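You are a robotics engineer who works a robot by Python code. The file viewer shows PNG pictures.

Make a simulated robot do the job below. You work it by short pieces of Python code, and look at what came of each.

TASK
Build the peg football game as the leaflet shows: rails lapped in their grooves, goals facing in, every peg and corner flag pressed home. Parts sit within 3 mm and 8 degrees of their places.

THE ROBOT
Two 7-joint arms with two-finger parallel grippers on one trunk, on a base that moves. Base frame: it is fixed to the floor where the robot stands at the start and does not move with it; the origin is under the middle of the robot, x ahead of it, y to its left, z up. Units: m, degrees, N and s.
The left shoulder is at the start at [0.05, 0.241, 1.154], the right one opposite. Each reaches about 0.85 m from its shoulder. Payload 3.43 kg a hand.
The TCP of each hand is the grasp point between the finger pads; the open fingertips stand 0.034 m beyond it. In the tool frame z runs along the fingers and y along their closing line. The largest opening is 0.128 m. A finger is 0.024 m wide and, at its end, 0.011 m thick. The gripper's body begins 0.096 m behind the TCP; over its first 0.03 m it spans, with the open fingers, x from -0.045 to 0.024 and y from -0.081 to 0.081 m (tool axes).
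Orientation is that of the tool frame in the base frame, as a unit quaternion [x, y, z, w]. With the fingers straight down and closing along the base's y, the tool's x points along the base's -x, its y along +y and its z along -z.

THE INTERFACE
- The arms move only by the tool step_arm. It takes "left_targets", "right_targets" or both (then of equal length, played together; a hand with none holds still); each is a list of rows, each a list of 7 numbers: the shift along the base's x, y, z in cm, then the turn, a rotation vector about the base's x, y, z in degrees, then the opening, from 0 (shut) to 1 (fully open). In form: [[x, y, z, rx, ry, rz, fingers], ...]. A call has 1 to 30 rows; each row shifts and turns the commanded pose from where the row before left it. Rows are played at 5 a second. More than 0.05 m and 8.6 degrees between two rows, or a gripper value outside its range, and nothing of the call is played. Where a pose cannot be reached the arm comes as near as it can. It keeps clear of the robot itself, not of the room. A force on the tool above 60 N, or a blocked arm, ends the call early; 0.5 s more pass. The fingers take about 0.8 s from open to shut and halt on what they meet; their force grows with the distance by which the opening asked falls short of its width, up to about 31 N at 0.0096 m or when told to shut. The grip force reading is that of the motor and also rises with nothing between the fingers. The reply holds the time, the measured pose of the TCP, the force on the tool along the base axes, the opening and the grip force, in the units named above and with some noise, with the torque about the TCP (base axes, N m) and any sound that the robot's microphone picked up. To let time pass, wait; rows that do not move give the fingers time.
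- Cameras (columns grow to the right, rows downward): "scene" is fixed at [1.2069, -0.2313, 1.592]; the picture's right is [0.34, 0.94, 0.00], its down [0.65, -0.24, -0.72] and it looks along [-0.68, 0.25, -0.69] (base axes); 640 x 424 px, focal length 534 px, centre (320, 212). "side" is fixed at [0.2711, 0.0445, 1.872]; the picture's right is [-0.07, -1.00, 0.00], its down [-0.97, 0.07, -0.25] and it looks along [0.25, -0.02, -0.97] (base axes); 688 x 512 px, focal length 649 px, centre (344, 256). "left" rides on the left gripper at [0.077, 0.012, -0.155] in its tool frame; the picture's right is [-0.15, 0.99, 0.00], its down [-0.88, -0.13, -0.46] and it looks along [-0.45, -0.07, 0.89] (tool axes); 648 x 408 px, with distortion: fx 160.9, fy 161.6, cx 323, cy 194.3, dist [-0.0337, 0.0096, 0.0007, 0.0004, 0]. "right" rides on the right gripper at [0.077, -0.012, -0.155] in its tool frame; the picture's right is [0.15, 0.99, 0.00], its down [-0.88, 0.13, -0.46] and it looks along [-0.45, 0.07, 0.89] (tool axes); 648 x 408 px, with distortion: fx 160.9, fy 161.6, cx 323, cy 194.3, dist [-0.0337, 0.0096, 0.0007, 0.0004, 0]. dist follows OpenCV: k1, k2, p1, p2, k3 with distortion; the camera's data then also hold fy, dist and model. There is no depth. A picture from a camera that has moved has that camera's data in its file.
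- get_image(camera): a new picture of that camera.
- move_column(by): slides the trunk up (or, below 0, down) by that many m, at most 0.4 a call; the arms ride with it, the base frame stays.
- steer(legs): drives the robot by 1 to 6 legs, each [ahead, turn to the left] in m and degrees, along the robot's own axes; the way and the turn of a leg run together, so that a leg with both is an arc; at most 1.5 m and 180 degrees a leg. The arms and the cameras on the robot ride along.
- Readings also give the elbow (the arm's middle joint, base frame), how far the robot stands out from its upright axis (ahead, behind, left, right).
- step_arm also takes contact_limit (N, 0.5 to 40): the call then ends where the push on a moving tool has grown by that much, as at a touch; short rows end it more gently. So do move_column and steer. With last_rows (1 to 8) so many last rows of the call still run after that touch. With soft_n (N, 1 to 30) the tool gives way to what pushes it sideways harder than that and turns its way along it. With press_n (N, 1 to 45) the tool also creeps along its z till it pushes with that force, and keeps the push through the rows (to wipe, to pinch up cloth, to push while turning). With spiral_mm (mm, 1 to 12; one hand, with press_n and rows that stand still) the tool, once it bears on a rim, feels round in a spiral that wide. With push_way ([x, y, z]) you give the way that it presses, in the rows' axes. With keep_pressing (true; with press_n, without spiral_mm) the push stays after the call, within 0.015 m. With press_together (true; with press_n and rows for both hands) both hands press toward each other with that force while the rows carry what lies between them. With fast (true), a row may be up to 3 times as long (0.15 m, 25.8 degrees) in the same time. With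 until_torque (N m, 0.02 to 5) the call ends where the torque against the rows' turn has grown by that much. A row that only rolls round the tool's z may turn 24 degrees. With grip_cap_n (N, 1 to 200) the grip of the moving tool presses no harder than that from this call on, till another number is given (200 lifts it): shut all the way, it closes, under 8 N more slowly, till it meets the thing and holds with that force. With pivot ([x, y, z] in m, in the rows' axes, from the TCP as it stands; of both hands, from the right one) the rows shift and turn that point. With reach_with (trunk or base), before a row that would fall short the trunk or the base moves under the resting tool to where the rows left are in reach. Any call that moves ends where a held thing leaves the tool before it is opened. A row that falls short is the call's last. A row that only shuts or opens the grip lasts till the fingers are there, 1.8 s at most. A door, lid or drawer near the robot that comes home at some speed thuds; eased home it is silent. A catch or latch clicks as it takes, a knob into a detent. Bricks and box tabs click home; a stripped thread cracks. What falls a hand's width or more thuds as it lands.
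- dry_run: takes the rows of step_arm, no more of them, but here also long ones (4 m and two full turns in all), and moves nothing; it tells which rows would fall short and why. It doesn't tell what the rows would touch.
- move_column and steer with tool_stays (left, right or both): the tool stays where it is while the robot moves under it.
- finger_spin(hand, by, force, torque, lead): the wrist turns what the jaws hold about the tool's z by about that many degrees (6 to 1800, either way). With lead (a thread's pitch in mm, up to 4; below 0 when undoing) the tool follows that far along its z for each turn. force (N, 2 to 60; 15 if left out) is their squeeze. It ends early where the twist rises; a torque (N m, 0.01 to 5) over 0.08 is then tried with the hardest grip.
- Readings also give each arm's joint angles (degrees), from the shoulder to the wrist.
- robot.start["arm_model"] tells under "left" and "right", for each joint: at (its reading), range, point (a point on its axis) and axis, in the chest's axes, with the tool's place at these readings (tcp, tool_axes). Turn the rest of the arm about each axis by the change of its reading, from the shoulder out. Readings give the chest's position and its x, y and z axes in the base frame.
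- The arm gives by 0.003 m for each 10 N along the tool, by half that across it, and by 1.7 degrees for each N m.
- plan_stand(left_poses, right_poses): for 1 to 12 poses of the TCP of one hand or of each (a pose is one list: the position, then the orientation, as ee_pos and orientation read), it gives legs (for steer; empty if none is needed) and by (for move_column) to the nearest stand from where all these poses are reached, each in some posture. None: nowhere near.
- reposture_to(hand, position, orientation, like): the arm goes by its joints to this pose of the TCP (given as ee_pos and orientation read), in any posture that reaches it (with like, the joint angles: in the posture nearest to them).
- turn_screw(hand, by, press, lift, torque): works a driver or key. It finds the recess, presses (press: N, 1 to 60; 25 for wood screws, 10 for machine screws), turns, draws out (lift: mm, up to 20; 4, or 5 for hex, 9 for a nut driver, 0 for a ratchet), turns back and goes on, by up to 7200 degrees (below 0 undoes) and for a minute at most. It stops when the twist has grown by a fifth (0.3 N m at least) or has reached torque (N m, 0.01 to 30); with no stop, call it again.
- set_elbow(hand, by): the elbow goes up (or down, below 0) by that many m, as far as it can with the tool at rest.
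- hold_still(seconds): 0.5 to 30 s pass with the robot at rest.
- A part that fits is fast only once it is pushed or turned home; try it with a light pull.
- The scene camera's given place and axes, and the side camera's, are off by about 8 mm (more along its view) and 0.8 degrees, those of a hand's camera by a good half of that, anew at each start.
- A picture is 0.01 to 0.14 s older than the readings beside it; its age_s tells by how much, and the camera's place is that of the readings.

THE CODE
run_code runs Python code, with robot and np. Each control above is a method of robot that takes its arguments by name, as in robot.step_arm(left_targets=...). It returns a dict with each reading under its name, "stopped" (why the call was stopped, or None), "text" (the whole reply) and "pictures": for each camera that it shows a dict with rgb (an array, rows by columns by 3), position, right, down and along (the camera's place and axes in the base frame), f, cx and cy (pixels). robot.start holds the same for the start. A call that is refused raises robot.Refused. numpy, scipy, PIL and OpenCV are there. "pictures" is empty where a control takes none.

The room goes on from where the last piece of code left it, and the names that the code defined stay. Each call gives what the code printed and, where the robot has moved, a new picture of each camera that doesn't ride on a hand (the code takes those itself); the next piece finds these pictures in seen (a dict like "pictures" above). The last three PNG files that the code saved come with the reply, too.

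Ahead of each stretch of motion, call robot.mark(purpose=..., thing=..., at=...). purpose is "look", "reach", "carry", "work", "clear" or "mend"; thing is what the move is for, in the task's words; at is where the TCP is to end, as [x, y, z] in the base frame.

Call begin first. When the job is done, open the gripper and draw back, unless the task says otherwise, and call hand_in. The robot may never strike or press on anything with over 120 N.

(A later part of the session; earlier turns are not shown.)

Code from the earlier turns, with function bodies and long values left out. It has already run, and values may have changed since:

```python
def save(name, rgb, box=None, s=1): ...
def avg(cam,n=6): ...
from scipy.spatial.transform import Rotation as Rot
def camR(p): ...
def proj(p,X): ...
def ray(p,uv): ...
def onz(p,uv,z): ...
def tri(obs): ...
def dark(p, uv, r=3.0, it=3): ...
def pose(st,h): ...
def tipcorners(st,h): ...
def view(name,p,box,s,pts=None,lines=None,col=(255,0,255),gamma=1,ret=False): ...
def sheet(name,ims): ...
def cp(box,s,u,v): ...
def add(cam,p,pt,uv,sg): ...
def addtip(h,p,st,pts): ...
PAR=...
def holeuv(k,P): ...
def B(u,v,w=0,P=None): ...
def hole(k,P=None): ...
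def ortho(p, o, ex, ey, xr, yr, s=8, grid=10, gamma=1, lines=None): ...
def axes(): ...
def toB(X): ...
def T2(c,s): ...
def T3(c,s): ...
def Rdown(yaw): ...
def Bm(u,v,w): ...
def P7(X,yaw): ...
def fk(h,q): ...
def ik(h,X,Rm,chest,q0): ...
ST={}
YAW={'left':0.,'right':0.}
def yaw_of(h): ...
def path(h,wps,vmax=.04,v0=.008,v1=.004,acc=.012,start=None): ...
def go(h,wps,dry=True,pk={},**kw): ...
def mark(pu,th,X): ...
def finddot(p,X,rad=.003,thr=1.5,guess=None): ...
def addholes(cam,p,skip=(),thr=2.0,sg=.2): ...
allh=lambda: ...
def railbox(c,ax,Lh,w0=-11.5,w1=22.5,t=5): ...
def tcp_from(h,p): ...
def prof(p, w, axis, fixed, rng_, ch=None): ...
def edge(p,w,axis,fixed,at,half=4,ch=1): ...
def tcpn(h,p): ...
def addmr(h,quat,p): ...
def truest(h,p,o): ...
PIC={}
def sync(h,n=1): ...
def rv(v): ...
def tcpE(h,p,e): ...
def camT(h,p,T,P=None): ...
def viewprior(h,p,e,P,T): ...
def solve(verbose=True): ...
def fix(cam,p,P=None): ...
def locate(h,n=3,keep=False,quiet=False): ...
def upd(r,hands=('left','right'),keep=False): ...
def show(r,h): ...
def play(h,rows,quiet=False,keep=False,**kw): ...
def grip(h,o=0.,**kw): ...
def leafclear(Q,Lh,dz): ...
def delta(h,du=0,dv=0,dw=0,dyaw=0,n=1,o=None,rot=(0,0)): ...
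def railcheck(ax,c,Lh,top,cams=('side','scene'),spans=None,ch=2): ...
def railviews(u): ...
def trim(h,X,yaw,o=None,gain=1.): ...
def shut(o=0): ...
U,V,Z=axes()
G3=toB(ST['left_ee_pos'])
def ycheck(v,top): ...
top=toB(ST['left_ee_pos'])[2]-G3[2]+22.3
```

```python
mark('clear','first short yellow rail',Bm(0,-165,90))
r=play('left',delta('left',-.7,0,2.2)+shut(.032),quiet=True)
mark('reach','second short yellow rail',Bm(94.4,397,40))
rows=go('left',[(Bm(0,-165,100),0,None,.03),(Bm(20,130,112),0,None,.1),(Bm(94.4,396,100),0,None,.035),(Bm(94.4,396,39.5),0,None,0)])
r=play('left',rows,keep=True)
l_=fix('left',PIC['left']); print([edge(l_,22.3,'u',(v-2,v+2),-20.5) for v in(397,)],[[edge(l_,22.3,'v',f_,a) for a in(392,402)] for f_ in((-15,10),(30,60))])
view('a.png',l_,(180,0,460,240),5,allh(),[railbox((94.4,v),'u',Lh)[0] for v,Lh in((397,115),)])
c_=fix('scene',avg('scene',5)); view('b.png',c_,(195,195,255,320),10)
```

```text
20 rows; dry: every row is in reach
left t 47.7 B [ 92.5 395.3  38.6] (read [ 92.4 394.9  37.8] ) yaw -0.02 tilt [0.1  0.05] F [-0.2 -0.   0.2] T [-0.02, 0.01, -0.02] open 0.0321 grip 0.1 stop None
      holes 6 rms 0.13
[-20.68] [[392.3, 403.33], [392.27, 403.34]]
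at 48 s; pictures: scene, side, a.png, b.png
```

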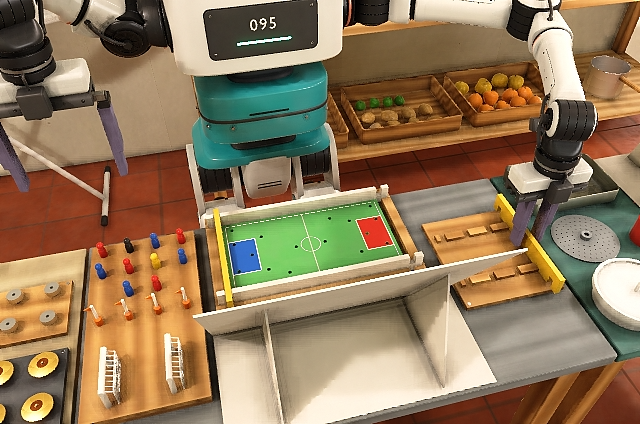

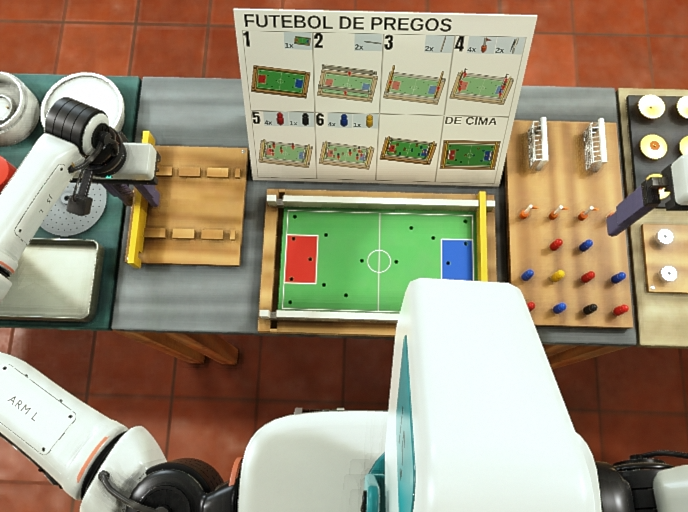

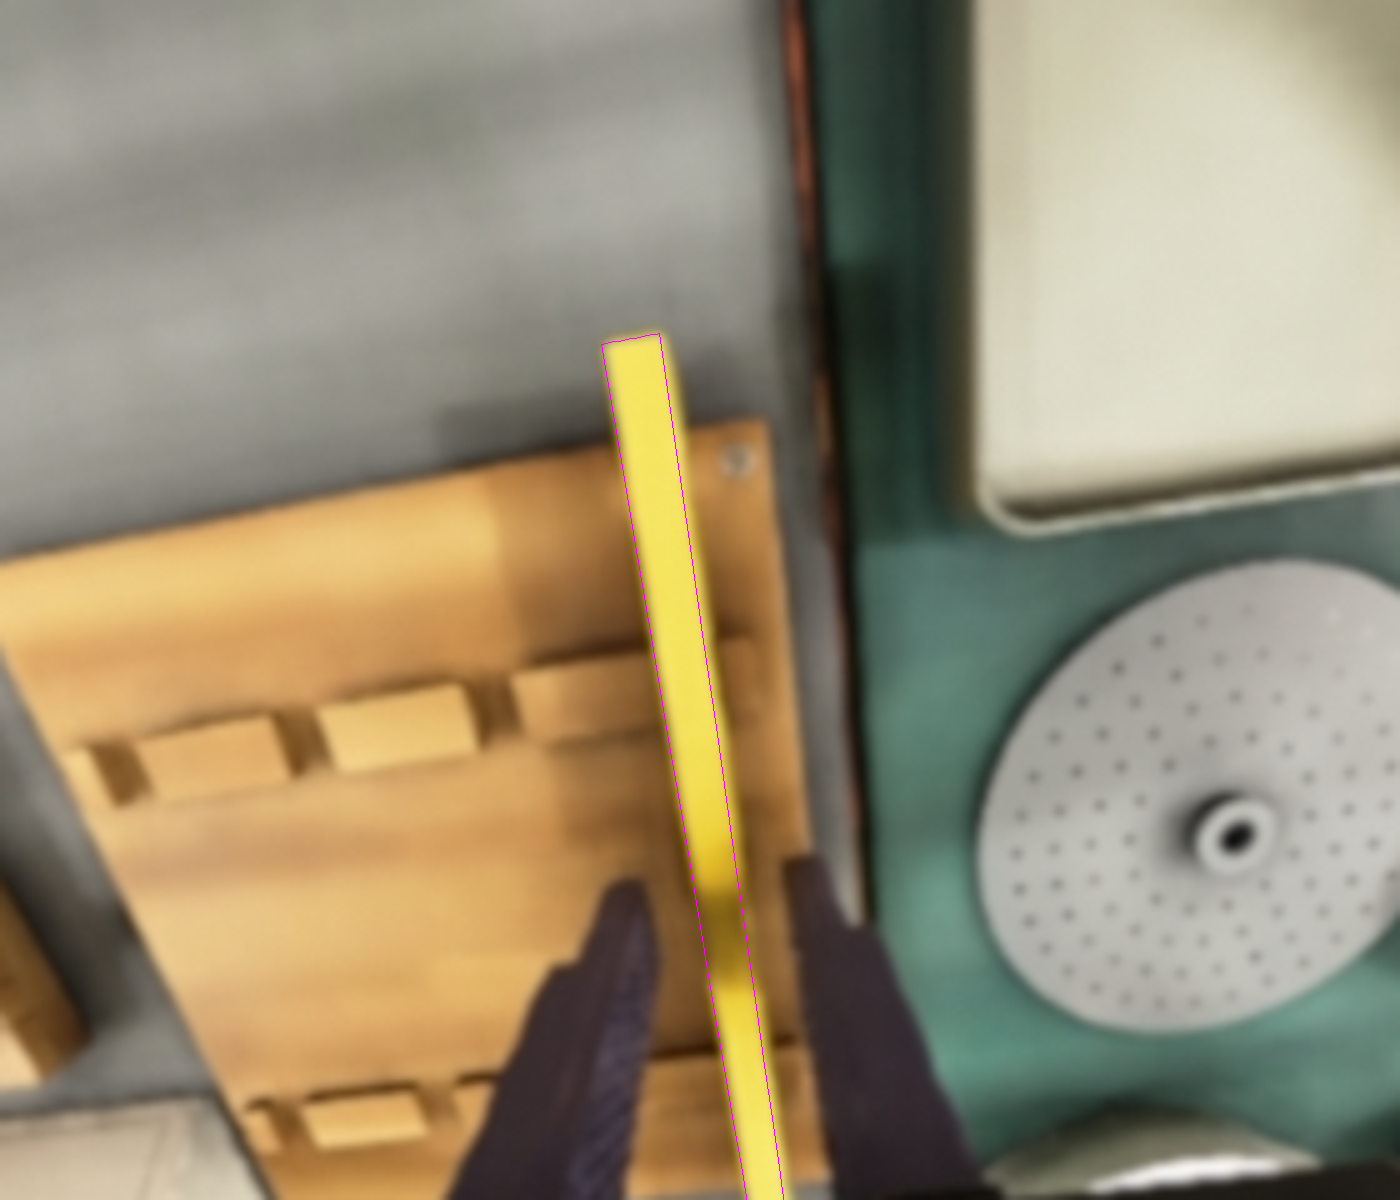

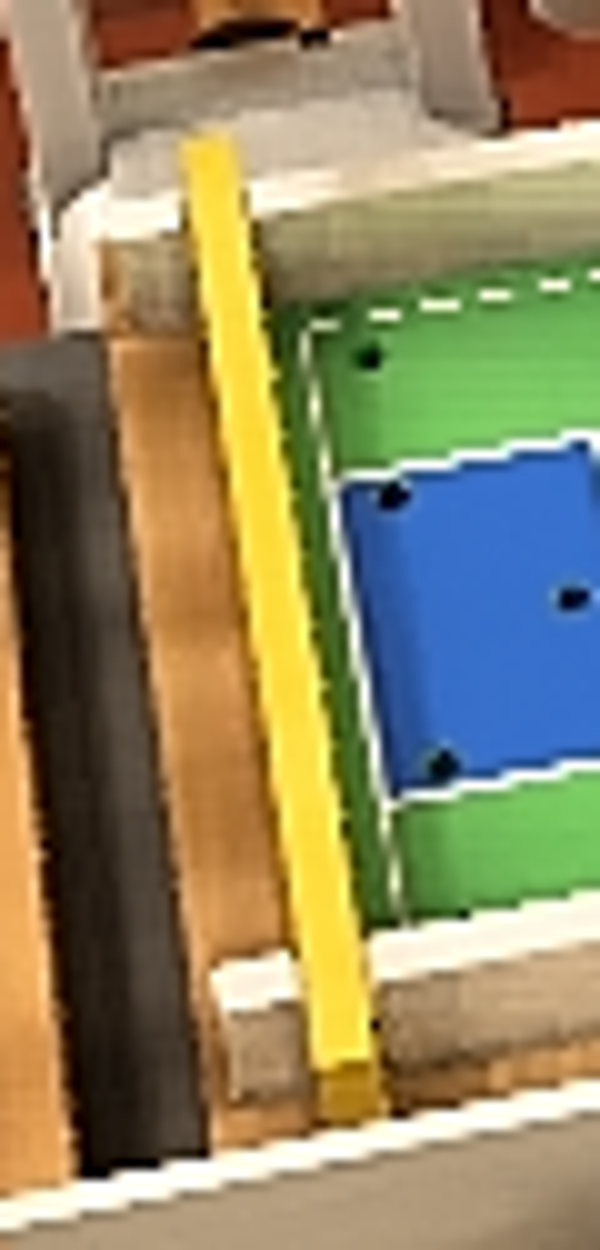

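```python
r=play('left',trim('left',Bm(94.4,397.5,40),0)+shut())
G4=toB(ST['left_ee_pos']); l_=fix('left',PIC['left']); e0=edge(l_,22.3,'u',(395,399),-20.5); print(e0)
off=G4[0]-(e0+114.5)
mark('carry','second short yellow rail',Bm(0,165,44.3))
wps=[(Bm(G4[0],G4[1],100),0,None,.03),(Bm(15,260,114),0,None,.06),(Bm(off,175,112),0,None,.03),(Bm(off,165,G4[2]+11.7+31),0,None,0)]
rows,Q=path('left',wps); print(len(rows),'clear',leafclear(Q,115,-53)); t=robot.dry_run(left_targets=rows)['text']; print(t)
assert t.startswith('every') and ST['left_opening']>.008
r=play('left',rows,keep=True)
top=toB(ST['left_ee_pos'])[2]-G4[2]+22.3; print(top,off); ycheck(165,top)
```

```text
left t 48.6 B [ 94.8 397.3  40.5] (read [ 94.5 397.5  40.6] ) yaw -0.06 tilt [0.06 0.05] F [-0.6 -0.4 -0.9] T [0.02, 0.01, -0.01] open 0.0087 grip 31.4 stop None
      holes 6 rms 0.14
-20.19
11 clear 48.9
every row is in reach
left t 51.3 B [ -0.1 166.9  83.3] (read [  0.2 167.   82.7] ) yaw -0.08 tilt [0.09 0.06] F [0.3 0.5 0.2] T [0.02, -0.02, -0.03] open 0.0087 grip 30.6 stop None
      holes 12 rms 0.11
65.09287404043297 0.44068844255559725
side ends [-115.42, 113.88] [[157.67, 172.23], [157.69, 172.17], [158.75, 168.81], [157.35, 167.21]] [164.95 164.93 163.78 162.28]
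scene ends [-114.82, 115.47] [[162.02, 171.65], [159.78, 169.83], [162.12, 171.96], [162.12, 172.24]] [166.84 164.8  167.04 167.18]
left ends [-115.25, 115.67] [[161.37, 172.63], [161.36, 172.68], [161.73, 167.52], [161.93, 170.84]] [167.   167.02 164.62 166.38]
at 51 s; pictures: scene, side, a.png
```

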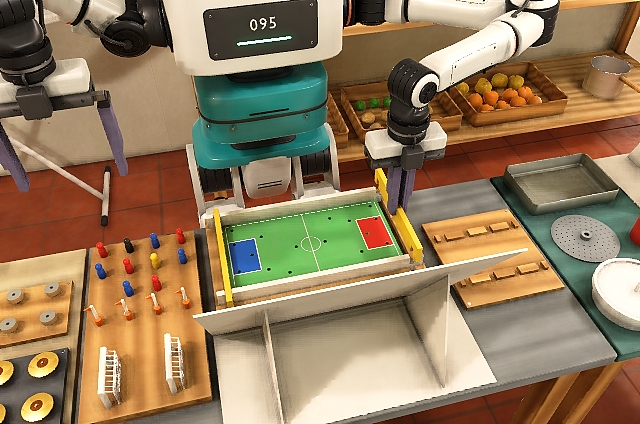

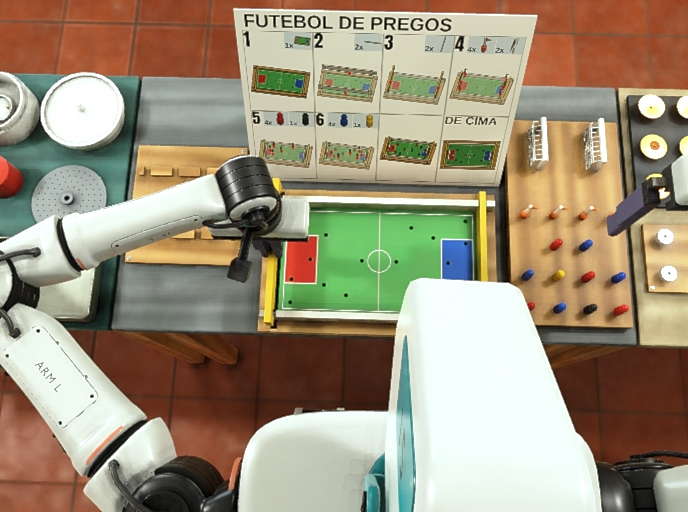

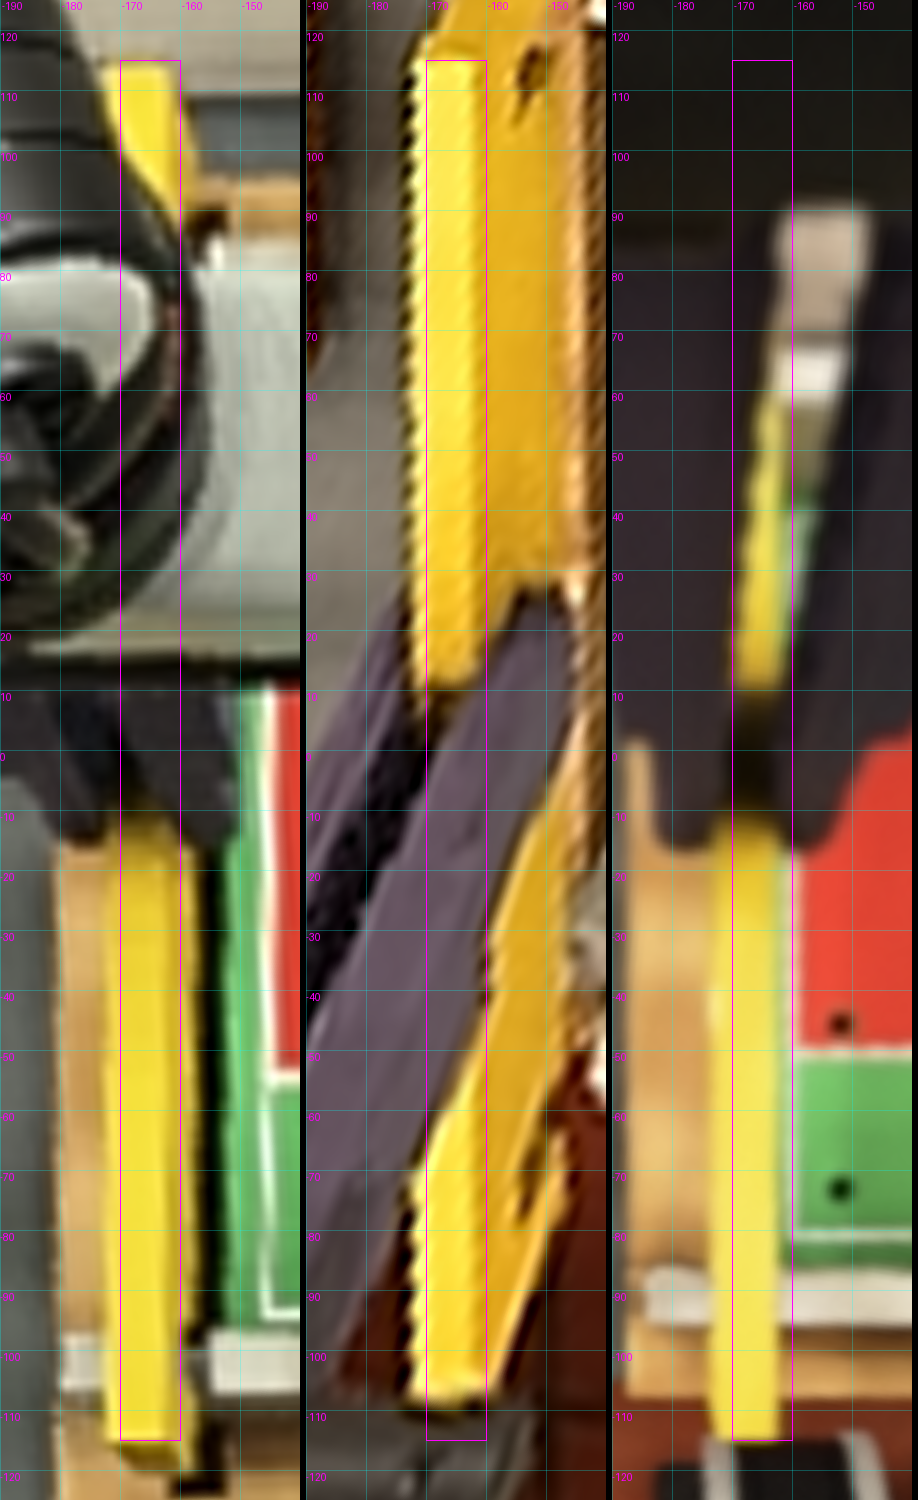

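```python
mark('work','second short yellow rail',Bm(0,165,44.3))
r=play('left',delta('left',.8,-1.9,-2,0.05)+delta('left',0,0,-17,n=3),contact_limit=5,keep=True)
top=toB(ST['left_ee_pos'])[2]-G4[2]+22.3; print(top); ycheck(165,top)
```

```text
left t 52.5 B [  2.  163.7  64.5] (read [  2.  162.8  64.8] ) yaw -0.01 tilt [0.08 0.11] F [0.1 0.8 0. ] T [0.02, -0.04, -0.01] open 0.0087 grip 30.9 stop None
      holes 12 rms 0.07
46.26931118072365
side ends [-113.52, 116.55] [[159.14, 169.31], [159.06, 169.4], [158.81, 170.78], [159.93, 170.39]] [164.22 164.23 164.8  165.16]
scene ends [-113.97, 117.3] [[158.96, 168.78], [160.29, 169.93], [159.04, 169.11], [159.07, 169.52]] [163.87 165.11 164.08 164.3 ]
left ends [-113.23, 114.01] [[159.0, 170.22], [159.82, 170.34], [160.06, 167.22], [159.84, 168.12]] [164.61 165.08 163.64 163.98]
at 52 s; pictures: scene, side, a.png
```

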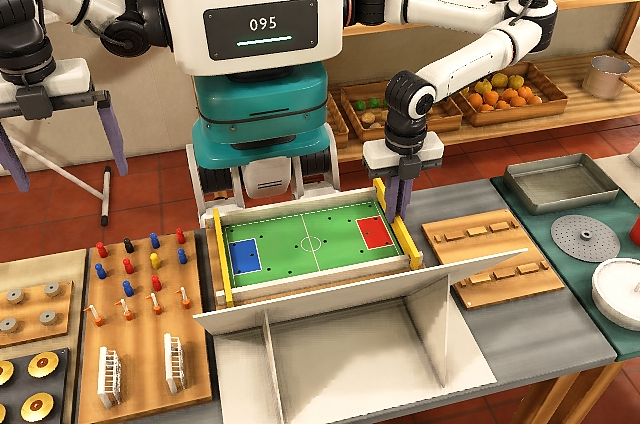

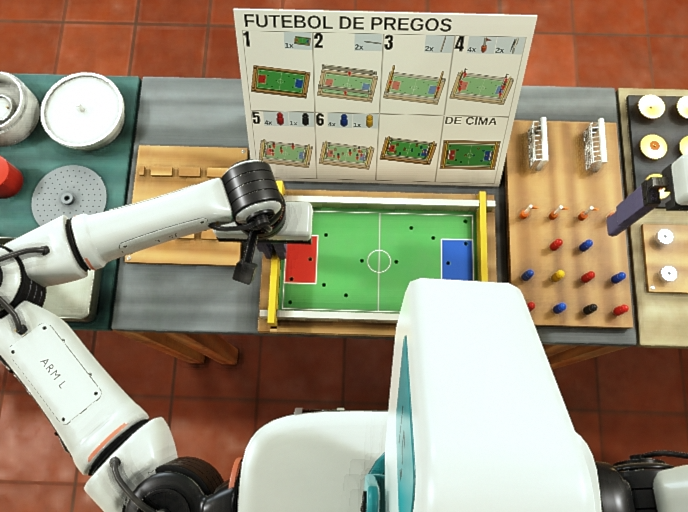

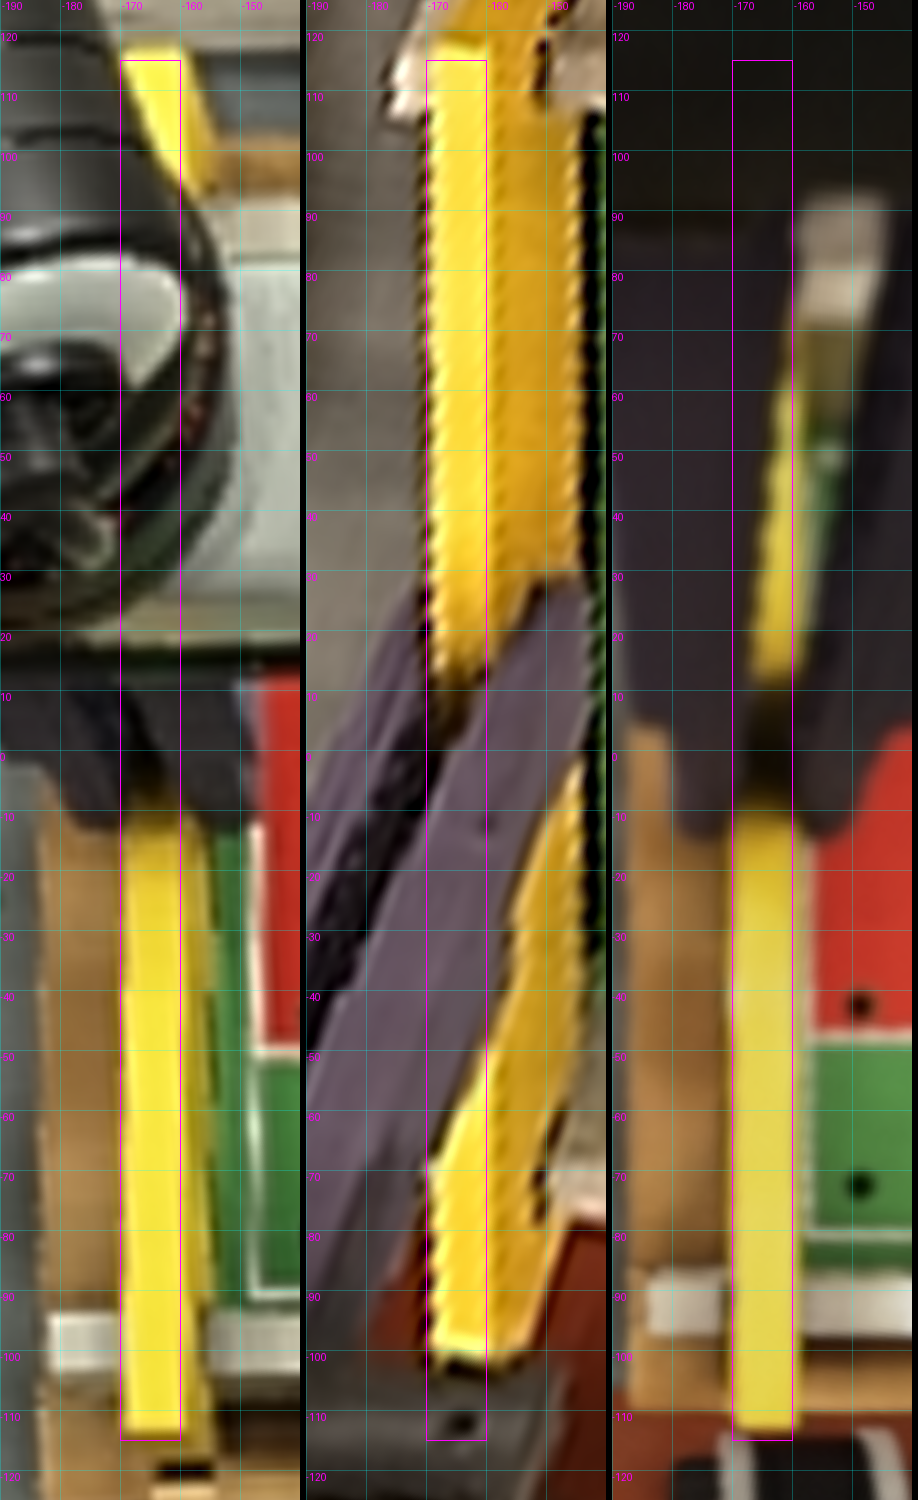

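```python
r=play('left',delta('left',-1.3,.8,-1.5,0)+delta('left'))
top=toB(ST['left_ee_pos'])[2]-G4[2]+22.3; print(top); ycheck(165,top)
```

```text
left t 53.0 B [  1.2 164.7  63.3] (read [  1.9 165.4  63. ] ) yaw -0.04 tilt [0.13 0.02] F [ 0.3 -0.7  0.4] T [0.0, 0.01, 0.02] open 0.0087 grip 31.3 stop None
      holes 12 rms 0.07
45.07726396573099
side ends [-113.65, 115.57] [[159.96, 170.12], [160.01, 169.98], [157.79, 171.94], [161.06, 169.77]] [165.04 165.   164.86 165.42]
scene ends [-114.67, 116.35] [[159.67, 170.1], [160.32, 169.29], [159.78, 170.22], [159.66, 170.0]] [164.88 164.8  165.   164.83]
left ends [-114.01, 115.9] [[160.34, 171.16], [160.59, 171.34], [159.97, 167.22], [160.46, 168.41]] [165.75 165.96 163.6  164.44]
at 53 s; pictures: scene, side, a.png
```

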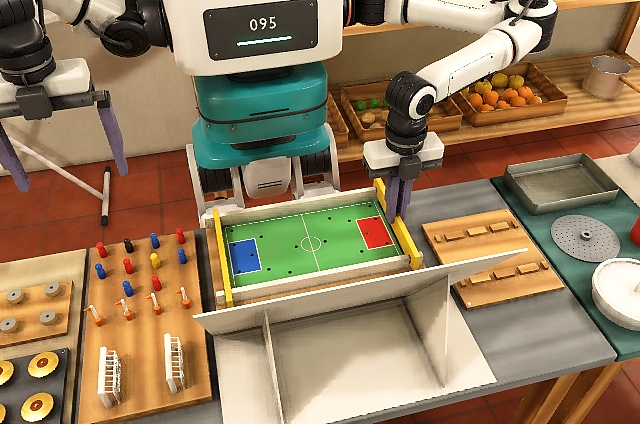

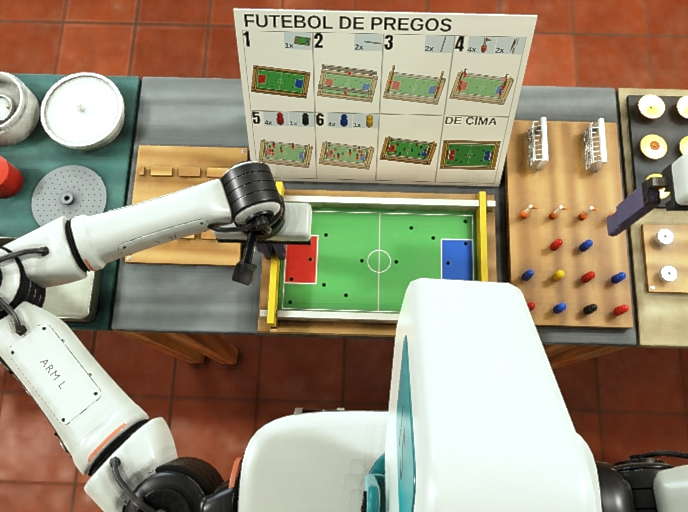

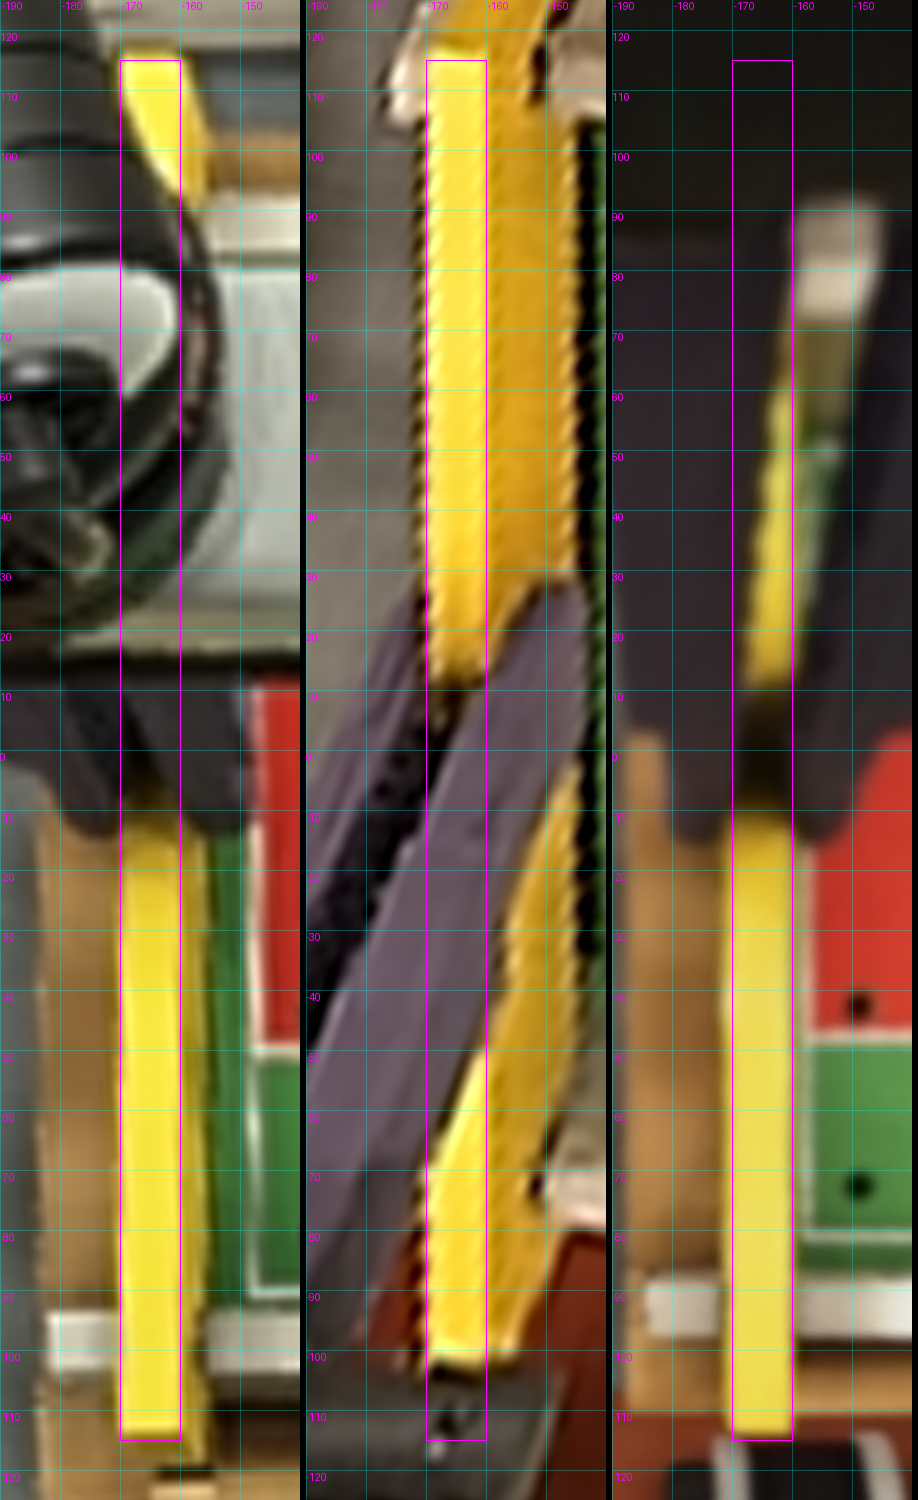

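```python
r=play('left',delta('left',-.6,0,-.8,0)+delta('left',0,0,-21.5,n=6),contact_limit=8)
top=toB(ST['left_ee_pos'])[2]-G4[2]+22.3; print(top); ycheck(165,26)
c_=fix('scene',avg('scene',5)); ortho(c_,Bm(0,160,0),U,Z,(-130,130),(-15,50),s=6).save('b.png')
```

```text
left t 55.2 B [  0.6 164.5  44.1] (read [  0.7 165.2  44.3] ) yaw -0.01 tilt [ 0.06 -0.01] F [ 1.2 -0.7  0.5] T [0.04, 0.14, 0.0] open 0.0087 grip 31.3 stop stopped in row 7 (left hand): the force on the tool changed by as much as was asked; the commanded pose now lies on the row's line, as far along as the tool got
   > stopped in row 7 (left hand): the force on the tool changed by as much as was asked; the commanded pose now lies on the row's line, as far along as the tool got
      holes 12 rms 0.09
25.86832533541119
side ends [-115.09, 115.63] [[159.87, 170.18], [159.82, 170.23], [158.64, 171.37], [160.54, 169.21]] [165.02 165.02 165.   164.88]
scene ends [-113.98, 115.85] [[159.88, 170.01], [161.03, 168.27], [159.79, 169.76], [159.87, 169.75]] [164.94 164.65 164.77 164.81]
left ends [-114.43, 114.34] [[159.73, 170.66], [159.66, 170.93], [160.04, 167.22], [161.07, 167.99]] [165.2  165.3  163.63 164.53]
at 55 s; pictures: scene, side, a.png, b.png
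```

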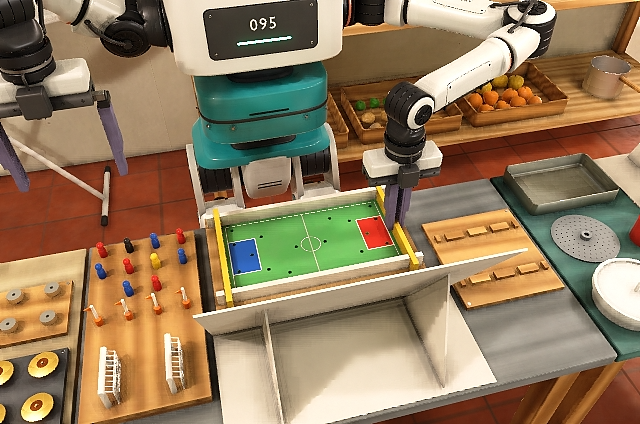

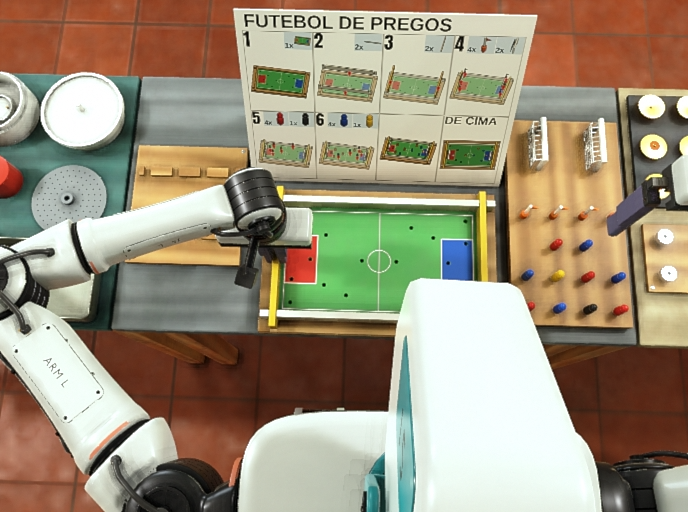

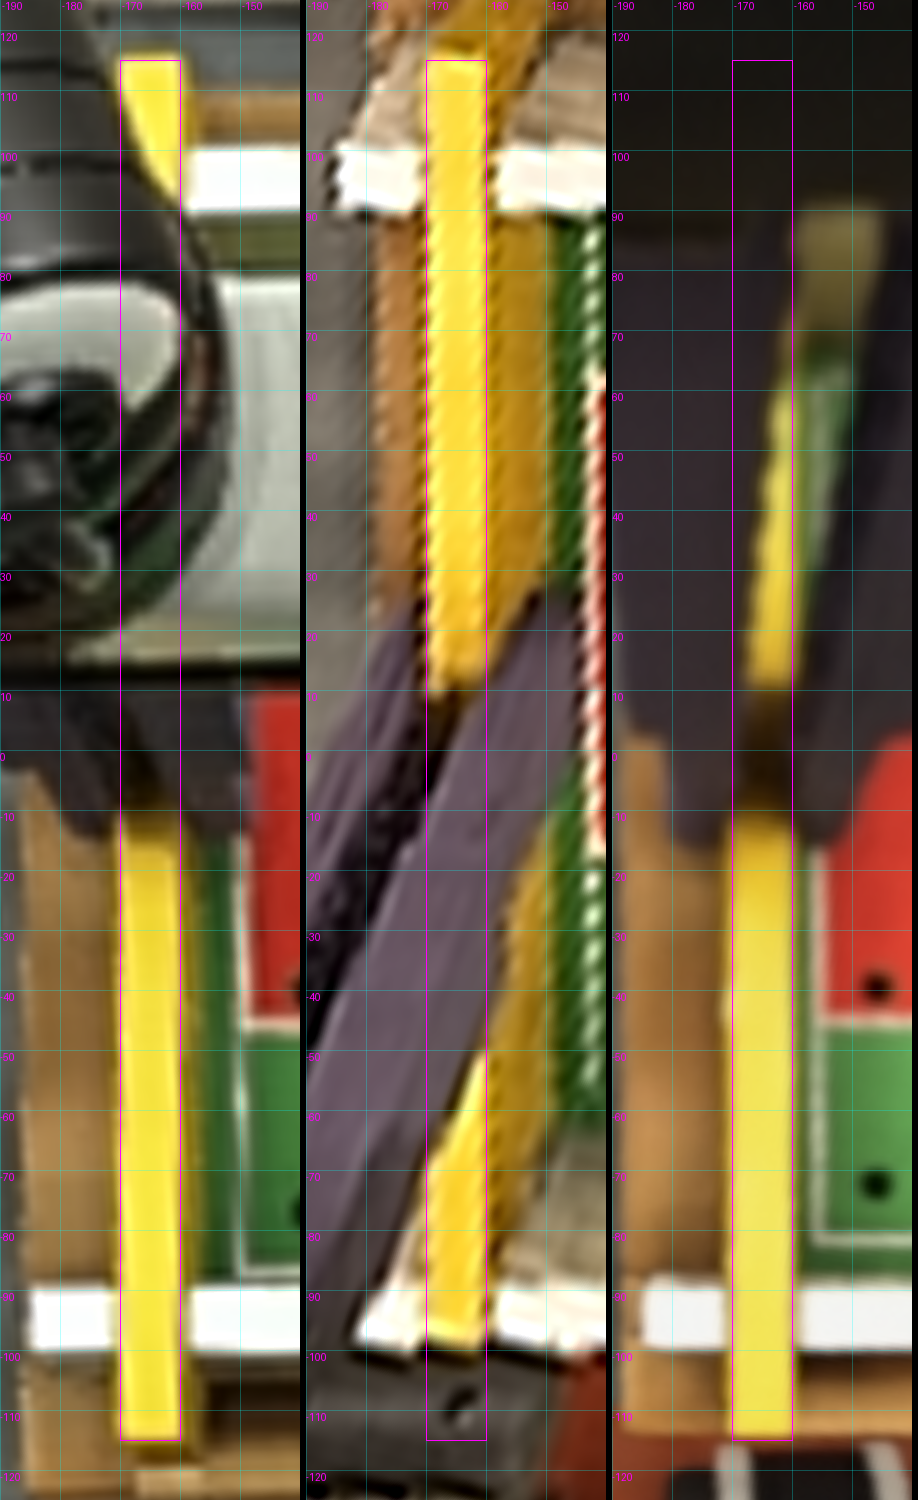

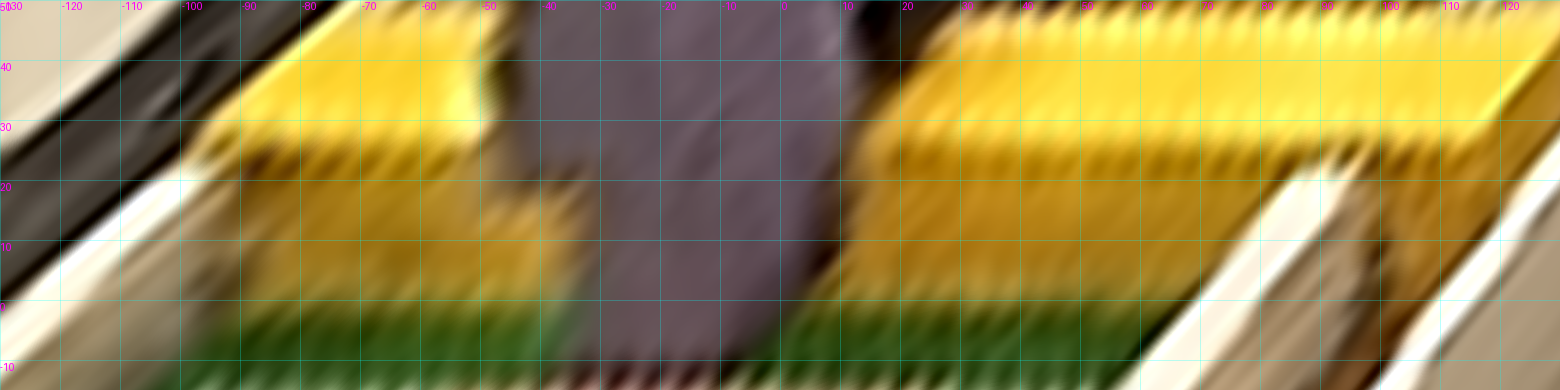

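```python
mark('clear','second short yellow rail',Bm(0,400,170))
r=grip('left',.032,quiet=True)
rows=go('left',[(Bm(0,165,110),0,None,.035),(Bm(0,400,170),0,.128,0)])
r=play('left',rows,keep=True)
sd=solve(); U,V,Z=axes()
S5=fix('side',avg('side',8));C5=fix('scene',avg('scene',8))
for k in PAR:
    if k[0] in 'HF' and k[-1]=='x': print(k[:-1],toB(np.array([PAR[k[:-1]+a] for a in 'xyz'])).round(1))
ortho(C5,Bm(85.5,0,0),-V,Z,(220,410),(-15,60),s=8).save('a.png')
sheet('b.png',[ortho(C5,Bm(244,0,0),-V,Z,(230,290),(-15,60),s=8),ortho(C5,Bm(244,0,0),-V,Z,(325,385),(-15,60),s=8),ortho(C5,Bm(-18.3,0,0),-V,Z,(265,355),(-15,60),s=8)])
sheet('c.png',[ortho(p,Bm(0,0,42.5),-V,U,(230,385),(150,265),s=5) for p in(S5,C5)])
```

```text
11 rows; dry: every row is in reach
left t 58.6 B [ -0.7 400.7 170.4] (read [ -0.8 400.7 170.4] ) yaw 0.5 tilt [ 0.14 -0.36] F [-0.7 -0.3 -0.7] T [0.0, 0.04, 0.02] open 0.1283 grip 0.0 stop None
      holes 10 rms 0.1
cost 102 846 {'bx': (0.5383, 0.0002), 'by': (-0.0204, 0.0002), 'bz': (0.8427, 0.0006), 'byaw': (-0.1047, 0.0008)} {'a': 72.1, 'b': 141.0, 'g': 34.2, 'h': 141.1, 'k': 112.0, 'd1': 42.0, 'd2': 88.0, 'm': 28.0, 'f1': 58.0, 'f2': 52.0, 'tw': -0.3, 'tz': 0.2, 'to': 1.0}
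scene [-8.1 -7.5 12.5] [-0.24 -0.22  0.21]
side [-3.3 -4.8  9.1] [ 0.52 -0.39  0.22]
left [ 1.1 -1.2  3.1] [ 0.01 -0.53 -0.35]
right [-2.3 -0.8 -2.3] [-0.04 -0.   -0.08]
[]
left [-0.8  0.8  0.2] [-0.   -0.02 -0.01] true-read [-0.2 -0.1 -0.1]
left [-1.6  0.7 -0.2] [-0.02 -0.01 -0.01] true-read [ 0.4 -0.9 -0.7]
left [-1.3 -0.2  0.5] [ 0.03  0.04 -0.05] true-read [0.1 0.4 0.9]
left [-0.8  0.1  0.4] [-0.01  0.    0.02] true-read [-0.4  0.   0.6]
left [-1.2 -0.2  0.8] [-0.02  0.   -0.04] true-read [-0.1  1.  -0.3]
left [-1.4  0.3  0.2] [ 0.08 -0.05  0.  ] true-read [0.1 0.1 0. ]
Hr1 [ -70.5 -236.8   24.5]
Hb1 [ -69.8 -285.    24.5]
Hk [ -70.8 -332.6   24.5]
Hr2 [ -71.1 -381.1   24.5]
Hb2 [ -17.9 -237.5   24.6]
Hy [ -18.1 -285.3   24.6]
Hr3 [ -18.1 -332.8   24.5]
Hb3 [ -18.3 -380.9   24.5]
Hr4 [  33.7 -284.8   24.5]
Hb4 [  33.8 -332.7   24.5]
F1 [  85.4 -237.    45.3]
F2 [  85.6 -284.8   45.3]
F3 [  85.7 -332.6   45.2]
F4 [  85.7 -381.    45.2]
at 59 s; pictures: scene, side, a.png, b.png, c.png
```

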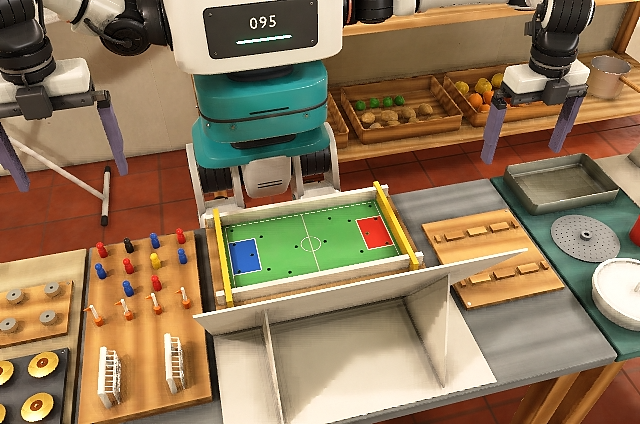

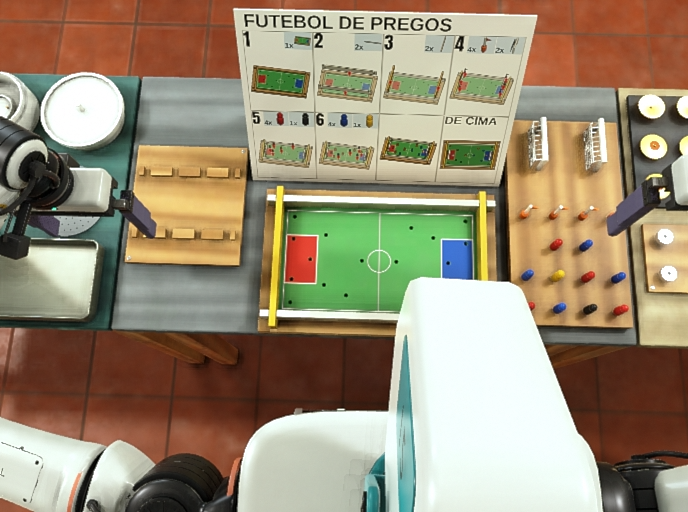

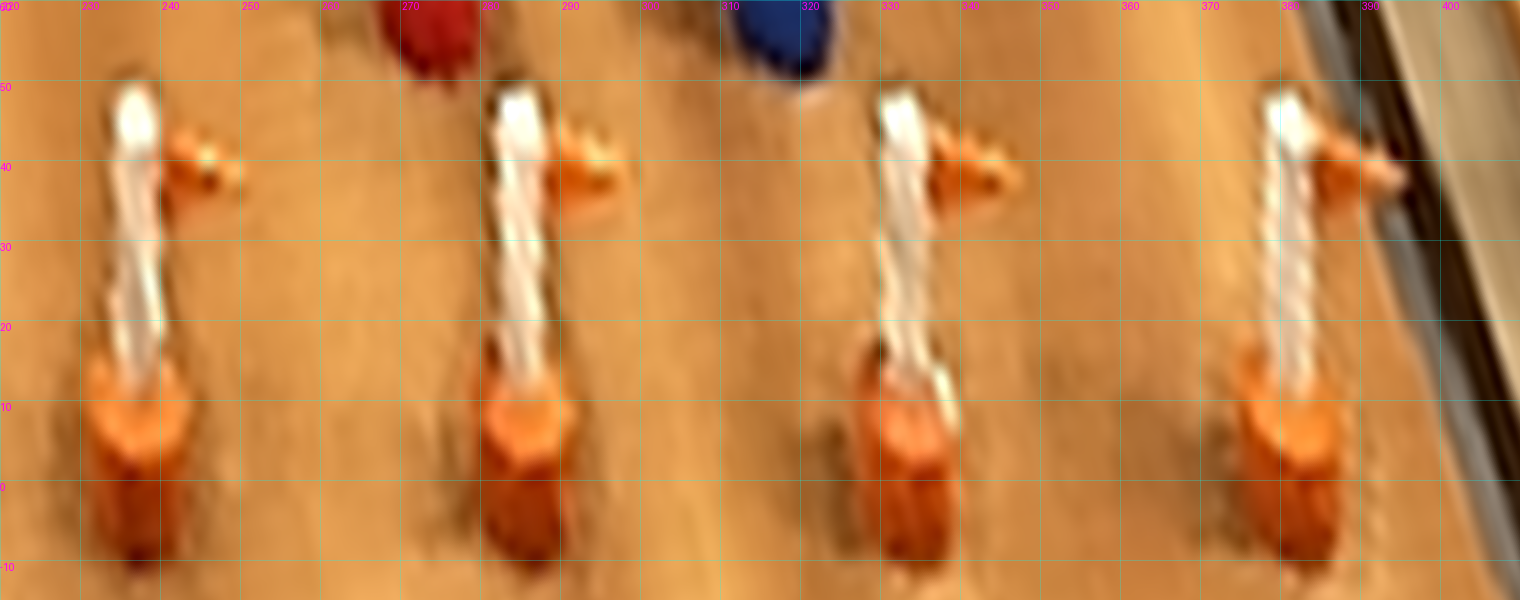

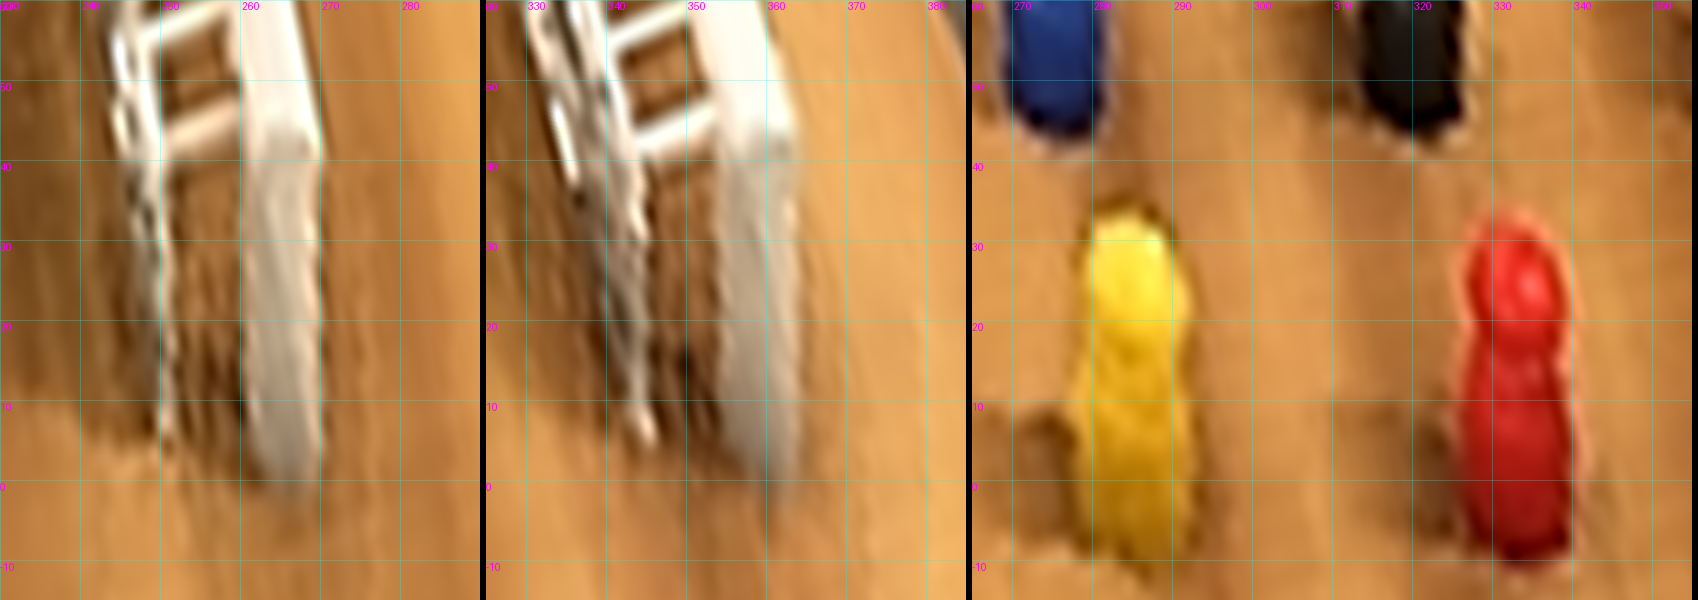

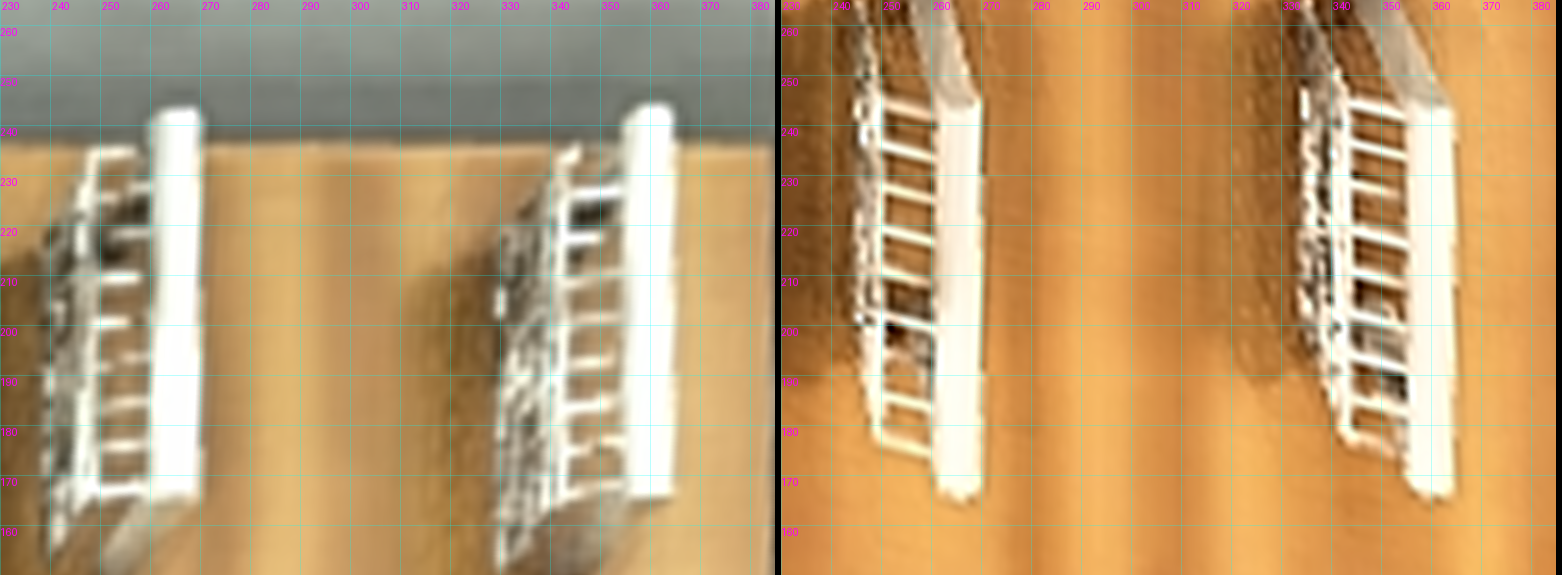

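```python
ch=np.array(ST['chest position']); hd=np.radians(-4.95); Rc_=Rot.from_euler('z',hd).as_matrix()
YB=np.degrees(PAR['byaw'])
def ikB(h,X,yaw,q0):
    return ik(h,Rc_.T@(X-ch),Rc_.T@Rdown(yaw+YB),np.zeros(3),np.array(q0,float))
qc=np.array(ST['right_joint angles']); print(qc, toB(ch+Rc_@fk('right',qc)[0]))
for tgt in((60,-260,170),(85,-237,130)):
    qt,e=ikB('right',Bm(*tgt),-90,[100,55,-100,100,-85,88,-40]); print(tgt,qt.round(),e)
    for t in np.linspace(0,1,9):
        p,Rm,pts=fk('right',qc+(qt-qc)*t); print('  ',toB(ch+Rc_@p).round(),(Rc_@Rm[:,2]).round(2),'elbow',toB(ch+Rc_@pts[3]).round())
```

```text
[ -13.9  129.5   27.1  107.6  -51.    86.3 -149.3] [  -5.6068 -355.5464  266.2814]
(60, -260, 170) [107.  50. -95. 103. -78.  95. -36.] 3.514990726261047e-05
   [  -6. -356.  266.] [-0.  0. -1.] elbow [-269. -500.  509.]
   [ -20. -419.  262.] [ 0.07  0.08 -0.99] elbow [-318. -535.  472.]
   [ -31. -450.  235.] [ 0.12  0.2  -0.97] elbow [-344. -561.  420.]
   [ -28. -446.  199.] [ 0.13  0.32 -0.94] elbow [-342. -575.  365.]
   [ -13. -413.  168.] [ 0.11  0.41 -0.91] elbow [-314. -578.  319.]
   [   8. -364.  151.] [ 0.05  0.44 -0.9 ] elbow [-267. -570.  294.]
   [  27. -314.  147.] [-0.01  0.38 -0.92] elbow [-213. -551.  296.]
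   [  43. -276.  153.] [-0.04  0.23 -0.97] elbow [-164. -524.  324.]
   [  60. -260.  170.] [ 0. -0. -1.] elbow [-131. -490.  376.]
(85, -237, 130) [102.  45. -97.  99. -81.  90. -36.] 4.31740405999599e-05
   [  -6. -356.  266.] [-0.  0. -1.] elbow [-269. -500.  509.]
   [ -16. -422.  257.] [ 0.08  0.09 -0.99] elbow [-316. -537.  469.]
   [ -23. -454.  224.] [ 0.13  0.21 -0.97] elbow [-340. -563.  413.]
   [ -17. -448.  182.] [ 0.14  0.34 -0.93] elbow [-335. -576.  355.]
   [   1. -412.  145.] [ 0.11  0.43 -0.9 ] elbow [-303. -577.  308.]
   [  25. -356.  122.] [ 0.04  0.46 -0.89] elbow [-253. -565.  281.]
   [  46. -299.  113.] [-0.02  0.4  -0.92] elbow [-195. -541.  282.]
   [  64. -255.  116.] [-0.05  0.25 -0.97] elbow [-143. -509.  311.]
   [  85. -237.  130.] [ 0. -0. -1.] elbow [-107. -469.  363.]
at 59 s; pictures: none, as the robot has not moved
```

```python
mark('reach','first corner flag',Bm(85.5,-237,45))
X=Bm(70,-250,165); qt,e=ikB('right',X,-90,[100,55,-100,100,-85,88,-40])
r=robot.reposture_to(hand='right',position=list(map(float,X)),orientation=P7(X,YB-90)[3:],like=list(map(float,qt)))
YAW['right']=YB-90; upd(r,('right',),keep=True); show(r,'right'); print(r['right_joint angles'])
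R2=PIC['right']; f=fix('right',R2)
def PT(k): return np.array([PAR[k+a] for a in 'xyz'])
names=[k[:-1] for k in PAR if k[0] in 'HF' and k[-1]=='x']
view('a.png',f,(170,0,480,240),5,np.r_[allh(),[PT(k) for k in names],list(tipcorners(ST,'right').values())])
```

```text
right t 63.2 B [  68.8 -249.7  165.7] (read [  68.7 -248.7  165.6] ) yaw -89.84 tilt [-0.03 -0.03] F [ 0.1 -0.6  0.2] T [0.0, 0.0, 0.01] open 0.128 grip 0.1 stop None
      holes 4 rms 0.1
[103.0, 48.2, -92.5, 101.3, -80.0, 95.4, -35.8]
at 63 s; pictures: scene, side, a.png
```

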